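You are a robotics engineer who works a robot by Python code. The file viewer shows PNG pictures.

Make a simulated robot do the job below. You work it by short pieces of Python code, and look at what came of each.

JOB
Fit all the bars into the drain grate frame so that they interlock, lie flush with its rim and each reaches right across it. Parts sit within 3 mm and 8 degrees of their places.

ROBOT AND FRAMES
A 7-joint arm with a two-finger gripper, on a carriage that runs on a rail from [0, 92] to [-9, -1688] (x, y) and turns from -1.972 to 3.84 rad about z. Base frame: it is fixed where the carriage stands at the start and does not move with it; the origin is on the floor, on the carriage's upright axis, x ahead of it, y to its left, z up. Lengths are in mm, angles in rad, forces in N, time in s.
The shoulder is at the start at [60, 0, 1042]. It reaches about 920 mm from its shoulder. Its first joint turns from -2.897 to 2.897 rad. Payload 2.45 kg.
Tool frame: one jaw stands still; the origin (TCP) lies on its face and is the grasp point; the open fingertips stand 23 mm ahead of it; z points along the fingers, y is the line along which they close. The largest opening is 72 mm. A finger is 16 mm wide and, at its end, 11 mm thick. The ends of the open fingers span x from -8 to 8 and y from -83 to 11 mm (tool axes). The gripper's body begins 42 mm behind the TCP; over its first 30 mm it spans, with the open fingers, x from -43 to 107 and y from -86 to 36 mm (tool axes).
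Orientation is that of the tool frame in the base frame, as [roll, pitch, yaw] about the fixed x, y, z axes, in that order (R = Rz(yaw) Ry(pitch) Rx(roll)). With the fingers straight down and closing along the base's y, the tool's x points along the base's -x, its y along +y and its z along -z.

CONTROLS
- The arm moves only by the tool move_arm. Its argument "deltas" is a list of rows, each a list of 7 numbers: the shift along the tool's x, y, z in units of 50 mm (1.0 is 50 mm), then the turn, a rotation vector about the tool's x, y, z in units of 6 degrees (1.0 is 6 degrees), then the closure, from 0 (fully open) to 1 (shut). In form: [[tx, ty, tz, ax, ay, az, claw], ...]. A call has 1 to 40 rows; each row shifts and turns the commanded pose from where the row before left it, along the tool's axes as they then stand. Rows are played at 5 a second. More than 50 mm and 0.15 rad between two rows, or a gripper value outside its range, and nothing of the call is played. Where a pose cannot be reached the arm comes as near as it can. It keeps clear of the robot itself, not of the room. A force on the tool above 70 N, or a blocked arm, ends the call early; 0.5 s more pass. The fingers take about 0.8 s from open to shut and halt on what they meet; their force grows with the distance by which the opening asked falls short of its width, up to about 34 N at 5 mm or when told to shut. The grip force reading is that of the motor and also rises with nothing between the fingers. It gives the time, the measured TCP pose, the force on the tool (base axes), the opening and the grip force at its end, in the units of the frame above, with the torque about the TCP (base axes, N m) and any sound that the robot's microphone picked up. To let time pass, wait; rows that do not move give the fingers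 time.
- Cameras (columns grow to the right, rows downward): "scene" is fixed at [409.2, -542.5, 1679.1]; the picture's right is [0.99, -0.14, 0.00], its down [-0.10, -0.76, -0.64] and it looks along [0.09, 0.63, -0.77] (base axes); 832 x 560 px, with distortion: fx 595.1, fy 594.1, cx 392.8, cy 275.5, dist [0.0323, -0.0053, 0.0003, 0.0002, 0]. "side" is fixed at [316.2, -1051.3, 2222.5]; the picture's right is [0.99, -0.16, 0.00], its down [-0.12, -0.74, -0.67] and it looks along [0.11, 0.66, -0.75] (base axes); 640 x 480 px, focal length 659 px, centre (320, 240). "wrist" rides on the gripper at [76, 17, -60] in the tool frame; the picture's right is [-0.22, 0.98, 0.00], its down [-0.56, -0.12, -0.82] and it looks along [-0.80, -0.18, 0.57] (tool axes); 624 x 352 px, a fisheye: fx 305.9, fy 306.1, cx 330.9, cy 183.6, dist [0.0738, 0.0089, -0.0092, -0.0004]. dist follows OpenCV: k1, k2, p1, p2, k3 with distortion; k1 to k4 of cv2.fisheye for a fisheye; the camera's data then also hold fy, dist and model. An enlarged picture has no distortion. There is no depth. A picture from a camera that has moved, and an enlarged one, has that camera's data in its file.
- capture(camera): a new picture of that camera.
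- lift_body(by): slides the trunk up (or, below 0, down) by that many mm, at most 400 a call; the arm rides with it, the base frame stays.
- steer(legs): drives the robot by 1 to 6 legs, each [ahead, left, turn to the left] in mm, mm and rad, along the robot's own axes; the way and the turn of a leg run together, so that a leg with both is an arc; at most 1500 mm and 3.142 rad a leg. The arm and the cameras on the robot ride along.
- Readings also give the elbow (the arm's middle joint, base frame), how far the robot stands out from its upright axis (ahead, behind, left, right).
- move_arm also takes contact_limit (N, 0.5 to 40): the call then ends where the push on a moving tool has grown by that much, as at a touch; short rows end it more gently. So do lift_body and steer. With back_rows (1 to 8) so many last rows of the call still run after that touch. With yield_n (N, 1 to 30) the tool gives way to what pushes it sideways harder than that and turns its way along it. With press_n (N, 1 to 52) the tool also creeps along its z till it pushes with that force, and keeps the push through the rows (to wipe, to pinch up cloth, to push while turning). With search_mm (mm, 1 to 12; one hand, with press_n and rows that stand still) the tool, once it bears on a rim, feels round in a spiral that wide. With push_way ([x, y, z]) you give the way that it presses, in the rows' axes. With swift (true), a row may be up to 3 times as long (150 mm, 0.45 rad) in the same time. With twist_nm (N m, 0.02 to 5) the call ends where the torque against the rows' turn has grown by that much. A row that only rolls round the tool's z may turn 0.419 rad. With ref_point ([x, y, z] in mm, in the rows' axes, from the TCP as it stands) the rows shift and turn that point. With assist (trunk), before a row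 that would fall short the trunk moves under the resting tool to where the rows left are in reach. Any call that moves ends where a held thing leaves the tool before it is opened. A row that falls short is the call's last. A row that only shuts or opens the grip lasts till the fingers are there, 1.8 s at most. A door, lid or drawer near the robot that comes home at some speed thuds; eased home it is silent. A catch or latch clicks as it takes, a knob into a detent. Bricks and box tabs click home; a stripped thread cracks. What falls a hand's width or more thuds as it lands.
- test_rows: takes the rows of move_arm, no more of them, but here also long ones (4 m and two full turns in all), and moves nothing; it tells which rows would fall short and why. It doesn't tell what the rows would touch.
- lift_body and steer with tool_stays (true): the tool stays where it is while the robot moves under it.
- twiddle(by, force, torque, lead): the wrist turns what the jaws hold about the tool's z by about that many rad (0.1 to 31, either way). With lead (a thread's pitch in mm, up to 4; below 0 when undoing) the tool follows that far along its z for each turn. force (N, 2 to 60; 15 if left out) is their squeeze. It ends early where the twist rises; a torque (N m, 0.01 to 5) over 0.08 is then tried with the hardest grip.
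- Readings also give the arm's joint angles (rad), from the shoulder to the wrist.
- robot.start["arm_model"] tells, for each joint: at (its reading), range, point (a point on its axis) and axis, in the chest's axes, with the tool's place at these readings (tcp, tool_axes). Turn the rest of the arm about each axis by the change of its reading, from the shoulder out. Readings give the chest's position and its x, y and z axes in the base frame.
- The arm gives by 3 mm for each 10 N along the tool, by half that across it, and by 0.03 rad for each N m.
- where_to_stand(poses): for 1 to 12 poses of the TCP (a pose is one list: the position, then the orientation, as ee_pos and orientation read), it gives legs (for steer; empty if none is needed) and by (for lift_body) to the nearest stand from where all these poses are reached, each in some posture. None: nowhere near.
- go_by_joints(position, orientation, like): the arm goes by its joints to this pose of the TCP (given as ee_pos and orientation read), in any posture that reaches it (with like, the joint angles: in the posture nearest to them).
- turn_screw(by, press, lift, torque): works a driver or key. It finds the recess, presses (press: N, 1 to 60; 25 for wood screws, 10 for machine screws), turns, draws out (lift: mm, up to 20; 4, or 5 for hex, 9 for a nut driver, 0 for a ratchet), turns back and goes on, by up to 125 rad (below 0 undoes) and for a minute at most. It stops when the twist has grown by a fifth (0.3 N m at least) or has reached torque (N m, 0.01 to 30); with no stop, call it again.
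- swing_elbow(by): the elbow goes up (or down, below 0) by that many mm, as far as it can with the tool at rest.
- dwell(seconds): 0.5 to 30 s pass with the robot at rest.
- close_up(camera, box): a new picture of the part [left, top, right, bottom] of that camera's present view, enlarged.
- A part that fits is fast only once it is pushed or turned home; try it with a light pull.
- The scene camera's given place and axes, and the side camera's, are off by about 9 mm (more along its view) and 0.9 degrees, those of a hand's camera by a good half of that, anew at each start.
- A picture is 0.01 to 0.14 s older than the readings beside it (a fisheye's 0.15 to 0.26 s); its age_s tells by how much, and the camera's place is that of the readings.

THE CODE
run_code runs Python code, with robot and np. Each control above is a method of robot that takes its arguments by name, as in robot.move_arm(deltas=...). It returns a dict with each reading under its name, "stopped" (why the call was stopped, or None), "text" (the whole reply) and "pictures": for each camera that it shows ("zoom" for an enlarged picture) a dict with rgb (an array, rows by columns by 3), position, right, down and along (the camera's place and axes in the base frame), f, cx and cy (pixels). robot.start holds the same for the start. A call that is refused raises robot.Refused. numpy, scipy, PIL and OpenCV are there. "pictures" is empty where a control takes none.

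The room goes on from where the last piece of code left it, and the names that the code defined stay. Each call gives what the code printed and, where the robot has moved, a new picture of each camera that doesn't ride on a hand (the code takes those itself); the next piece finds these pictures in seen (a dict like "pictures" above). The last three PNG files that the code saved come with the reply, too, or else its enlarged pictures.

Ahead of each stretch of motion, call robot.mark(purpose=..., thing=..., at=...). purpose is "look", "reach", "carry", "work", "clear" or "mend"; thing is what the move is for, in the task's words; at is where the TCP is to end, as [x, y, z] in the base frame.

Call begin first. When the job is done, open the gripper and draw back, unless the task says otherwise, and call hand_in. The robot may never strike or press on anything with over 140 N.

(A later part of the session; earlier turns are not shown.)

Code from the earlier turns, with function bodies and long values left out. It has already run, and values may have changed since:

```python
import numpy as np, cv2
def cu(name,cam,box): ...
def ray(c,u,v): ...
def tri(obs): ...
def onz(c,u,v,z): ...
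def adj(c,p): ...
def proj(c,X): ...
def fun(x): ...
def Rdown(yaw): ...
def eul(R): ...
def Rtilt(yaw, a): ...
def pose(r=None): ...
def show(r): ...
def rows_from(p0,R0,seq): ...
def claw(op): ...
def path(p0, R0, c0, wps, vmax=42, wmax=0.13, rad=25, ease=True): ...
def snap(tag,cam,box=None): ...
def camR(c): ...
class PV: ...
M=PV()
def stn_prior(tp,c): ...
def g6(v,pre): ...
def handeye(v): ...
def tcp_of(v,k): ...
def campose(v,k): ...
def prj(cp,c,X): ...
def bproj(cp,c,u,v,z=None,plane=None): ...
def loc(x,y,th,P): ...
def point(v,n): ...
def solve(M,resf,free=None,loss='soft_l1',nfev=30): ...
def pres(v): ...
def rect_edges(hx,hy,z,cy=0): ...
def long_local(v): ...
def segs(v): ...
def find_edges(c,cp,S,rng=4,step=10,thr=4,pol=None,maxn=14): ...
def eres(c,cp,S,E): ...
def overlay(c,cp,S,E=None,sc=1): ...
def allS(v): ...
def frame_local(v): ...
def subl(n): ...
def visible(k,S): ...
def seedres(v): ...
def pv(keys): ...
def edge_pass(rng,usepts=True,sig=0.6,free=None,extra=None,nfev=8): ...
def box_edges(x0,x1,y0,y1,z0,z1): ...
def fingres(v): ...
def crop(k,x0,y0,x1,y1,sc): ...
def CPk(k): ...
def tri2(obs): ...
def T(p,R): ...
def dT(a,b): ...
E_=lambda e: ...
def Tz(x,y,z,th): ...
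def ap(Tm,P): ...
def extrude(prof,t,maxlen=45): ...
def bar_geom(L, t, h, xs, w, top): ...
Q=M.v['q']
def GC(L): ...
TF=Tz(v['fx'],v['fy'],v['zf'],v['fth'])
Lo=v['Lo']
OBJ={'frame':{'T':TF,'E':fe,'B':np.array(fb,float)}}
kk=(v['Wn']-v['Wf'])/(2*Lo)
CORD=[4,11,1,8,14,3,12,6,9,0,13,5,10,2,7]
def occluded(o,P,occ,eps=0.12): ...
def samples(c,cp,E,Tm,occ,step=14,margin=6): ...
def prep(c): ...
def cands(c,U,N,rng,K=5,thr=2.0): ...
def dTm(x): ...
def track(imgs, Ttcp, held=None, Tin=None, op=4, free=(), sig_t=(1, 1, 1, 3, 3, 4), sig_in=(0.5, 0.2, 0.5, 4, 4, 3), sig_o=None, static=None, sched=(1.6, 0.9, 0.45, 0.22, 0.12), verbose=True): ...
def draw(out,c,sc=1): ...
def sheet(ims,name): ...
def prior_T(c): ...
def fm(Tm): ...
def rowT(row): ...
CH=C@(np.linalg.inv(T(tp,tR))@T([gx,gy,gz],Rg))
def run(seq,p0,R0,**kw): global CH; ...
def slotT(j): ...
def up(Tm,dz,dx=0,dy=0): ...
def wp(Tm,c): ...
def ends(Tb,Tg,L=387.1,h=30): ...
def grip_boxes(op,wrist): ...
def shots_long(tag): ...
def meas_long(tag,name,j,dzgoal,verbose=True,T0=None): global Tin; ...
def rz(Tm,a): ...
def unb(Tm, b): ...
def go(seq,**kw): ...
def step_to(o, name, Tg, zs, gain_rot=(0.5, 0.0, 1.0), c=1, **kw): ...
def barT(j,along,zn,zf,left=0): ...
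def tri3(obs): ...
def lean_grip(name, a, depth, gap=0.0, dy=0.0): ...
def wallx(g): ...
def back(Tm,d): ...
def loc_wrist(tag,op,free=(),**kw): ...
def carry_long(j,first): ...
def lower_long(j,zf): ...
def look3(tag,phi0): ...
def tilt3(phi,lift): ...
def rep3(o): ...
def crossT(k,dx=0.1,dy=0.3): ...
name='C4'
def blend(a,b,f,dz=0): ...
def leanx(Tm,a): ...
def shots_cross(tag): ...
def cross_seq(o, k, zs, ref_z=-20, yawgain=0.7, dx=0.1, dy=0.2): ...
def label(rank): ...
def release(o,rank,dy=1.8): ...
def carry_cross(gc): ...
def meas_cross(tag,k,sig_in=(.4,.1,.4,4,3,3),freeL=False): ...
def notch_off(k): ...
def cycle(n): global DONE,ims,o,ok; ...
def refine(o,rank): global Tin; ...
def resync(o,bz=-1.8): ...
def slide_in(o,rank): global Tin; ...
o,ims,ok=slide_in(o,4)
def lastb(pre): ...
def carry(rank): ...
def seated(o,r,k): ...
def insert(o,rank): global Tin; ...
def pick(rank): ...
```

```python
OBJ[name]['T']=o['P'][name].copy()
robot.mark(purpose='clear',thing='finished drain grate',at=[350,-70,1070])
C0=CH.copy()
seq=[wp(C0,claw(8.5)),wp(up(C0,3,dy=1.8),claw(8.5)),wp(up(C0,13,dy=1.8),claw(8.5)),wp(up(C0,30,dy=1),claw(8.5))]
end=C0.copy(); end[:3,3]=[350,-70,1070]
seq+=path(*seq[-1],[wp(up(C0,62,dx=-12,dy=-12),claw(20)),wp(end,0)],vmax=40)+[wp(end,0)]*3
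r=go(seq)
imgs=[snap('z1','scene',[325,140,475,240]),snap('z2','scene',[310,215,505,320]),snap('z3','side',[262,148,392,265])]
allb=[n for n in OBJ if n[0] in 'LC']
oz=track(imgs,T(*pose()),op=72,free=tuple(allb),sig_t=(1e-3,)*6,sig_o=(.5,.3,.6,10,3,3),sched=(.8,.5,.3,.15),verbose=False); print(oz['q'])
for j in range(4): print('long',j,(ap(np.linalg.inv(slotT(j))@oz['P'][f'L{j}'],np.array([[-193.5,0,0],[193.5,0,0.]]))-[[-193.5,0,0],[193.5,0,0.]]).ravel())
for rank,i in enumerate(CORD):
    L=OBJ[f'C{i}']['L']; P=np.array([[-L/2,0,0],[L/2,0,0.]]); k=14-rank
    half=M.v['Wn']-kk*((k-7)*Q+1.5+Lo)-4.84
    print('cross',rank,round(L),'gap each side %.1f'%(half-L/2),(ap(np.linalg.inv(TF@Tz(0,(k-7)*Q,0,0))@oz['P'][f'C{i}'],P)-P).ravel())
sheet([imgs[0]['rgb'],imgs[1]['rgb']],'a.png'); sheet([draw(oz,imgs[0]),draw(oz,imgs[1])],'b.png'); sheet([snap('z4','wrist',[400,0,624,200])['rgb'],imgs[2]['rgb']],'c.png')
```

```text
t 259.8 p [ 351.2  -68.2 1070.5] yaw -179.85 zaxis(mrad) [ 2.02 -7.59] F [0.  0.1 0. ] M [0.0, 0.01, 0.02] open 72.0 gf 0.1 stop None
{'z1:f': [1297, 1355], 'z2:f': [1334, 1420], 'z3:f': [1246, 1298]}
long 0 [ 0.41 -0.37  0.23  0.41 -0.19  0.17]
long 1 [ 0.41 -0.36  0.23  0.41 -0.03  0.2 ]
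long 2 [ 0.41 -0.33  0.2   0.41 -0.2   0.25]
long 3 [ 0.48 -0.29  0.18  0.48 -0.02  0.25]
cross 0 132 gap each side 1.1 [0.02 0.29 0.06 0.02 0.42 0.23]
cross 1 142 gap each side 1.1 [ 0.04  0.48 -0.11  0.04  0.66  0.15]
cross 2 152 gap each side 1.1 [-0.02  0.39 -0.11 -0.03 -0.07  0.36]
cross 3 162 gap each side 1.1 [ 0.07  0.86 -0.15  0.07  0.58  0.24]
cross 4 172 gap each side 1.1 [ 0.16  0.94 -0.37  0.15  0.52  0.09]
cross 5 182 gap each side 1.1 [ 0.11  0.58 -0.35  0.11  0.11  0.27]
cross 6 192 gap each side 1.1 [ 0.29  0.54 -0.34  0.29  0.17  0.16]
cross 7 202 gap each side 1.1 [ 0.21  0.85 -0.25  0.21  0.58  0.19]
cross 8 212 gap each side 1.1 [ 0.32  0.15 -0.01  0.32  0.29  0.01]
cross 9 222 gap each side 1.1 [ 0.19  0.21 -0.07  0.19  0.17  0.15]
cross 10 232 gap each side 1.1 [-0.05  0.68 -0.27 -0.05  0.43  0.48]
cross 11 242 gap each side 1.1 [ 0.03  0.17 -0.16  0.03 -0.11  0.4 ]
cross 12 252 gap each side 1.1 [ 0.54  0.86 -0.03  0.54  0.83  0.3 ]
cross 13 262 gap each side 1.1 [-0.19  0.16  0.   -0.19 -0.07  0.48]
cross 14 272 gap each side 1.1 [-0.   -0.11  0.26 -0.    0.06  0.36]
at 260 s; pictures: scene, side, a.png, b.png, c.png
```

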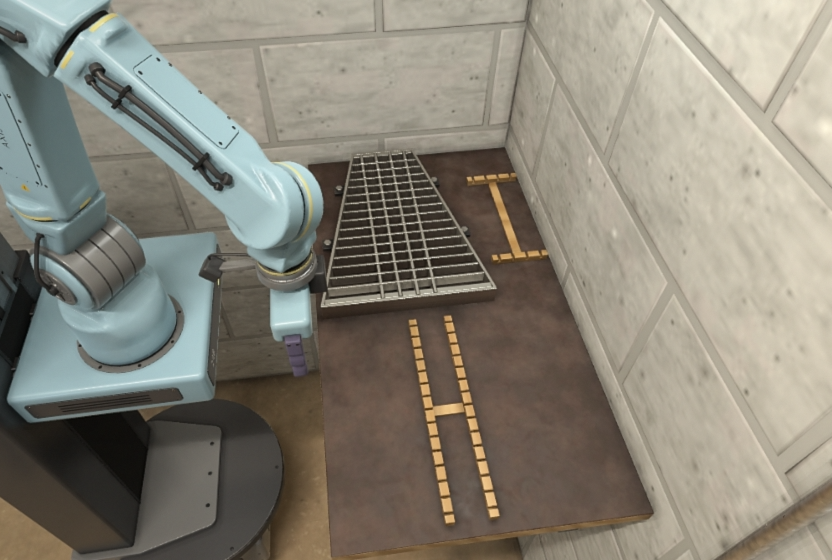

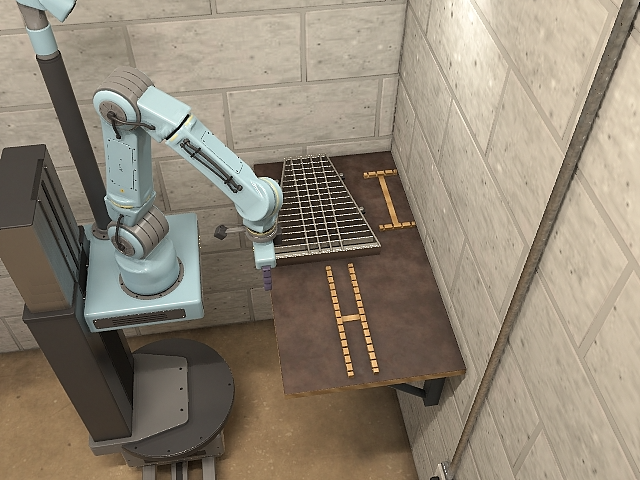

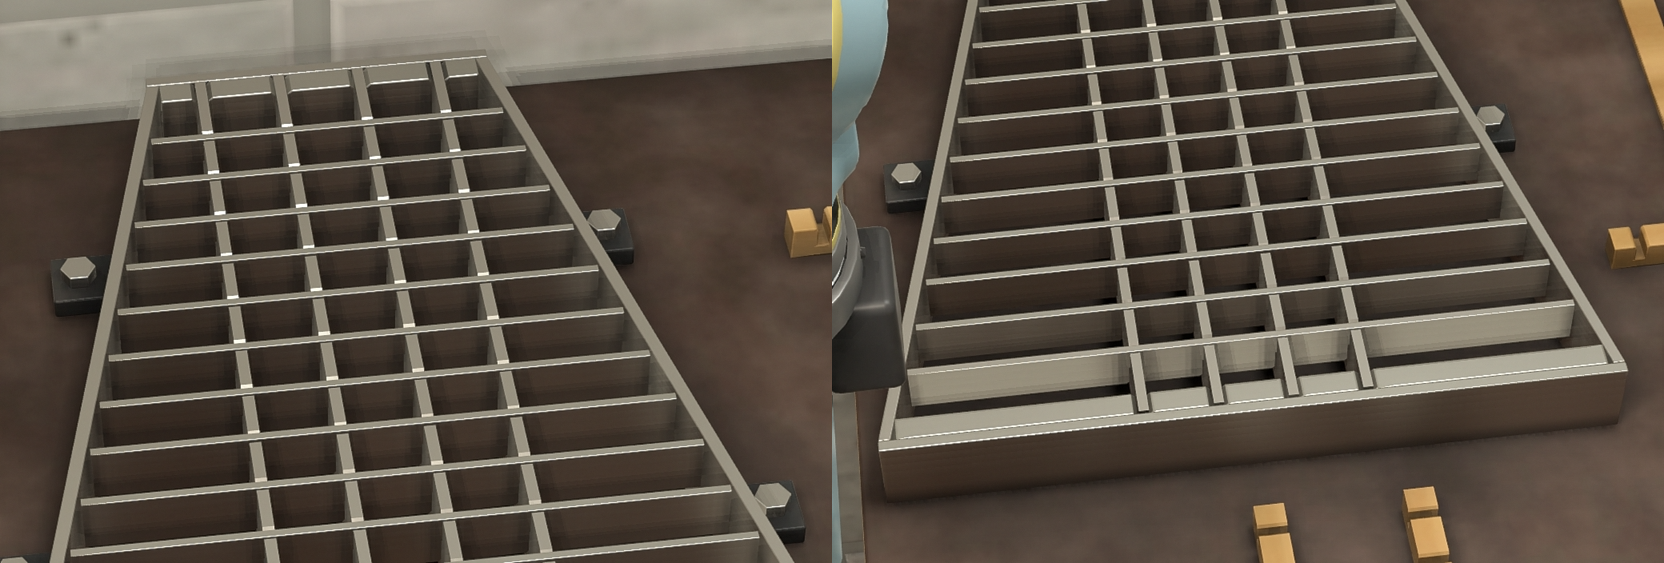

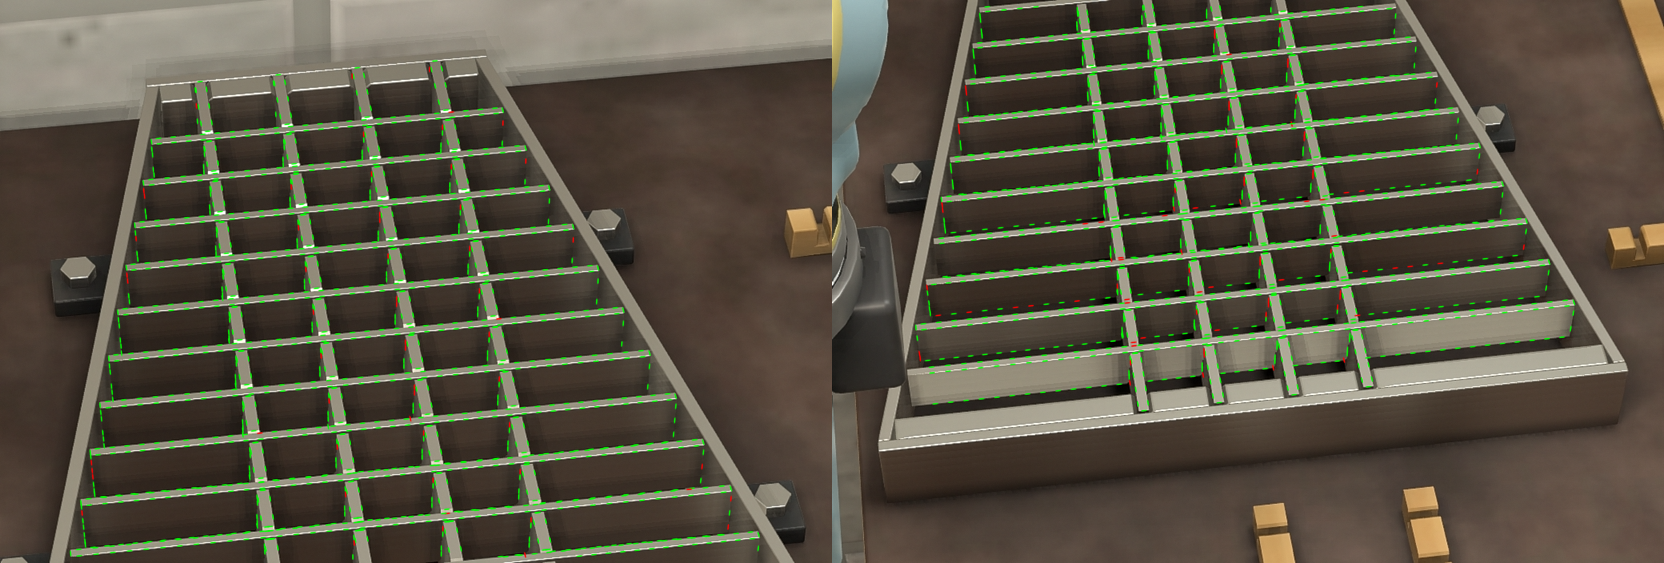

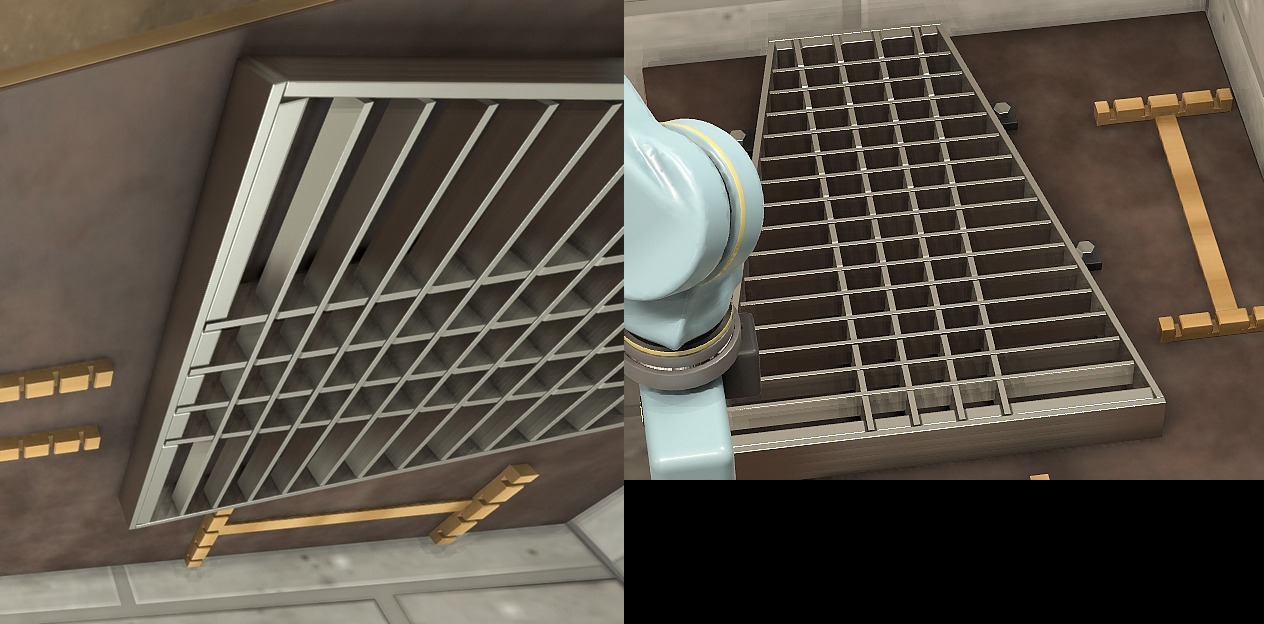

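Request:
hand_in()

```text
Handed in.
```

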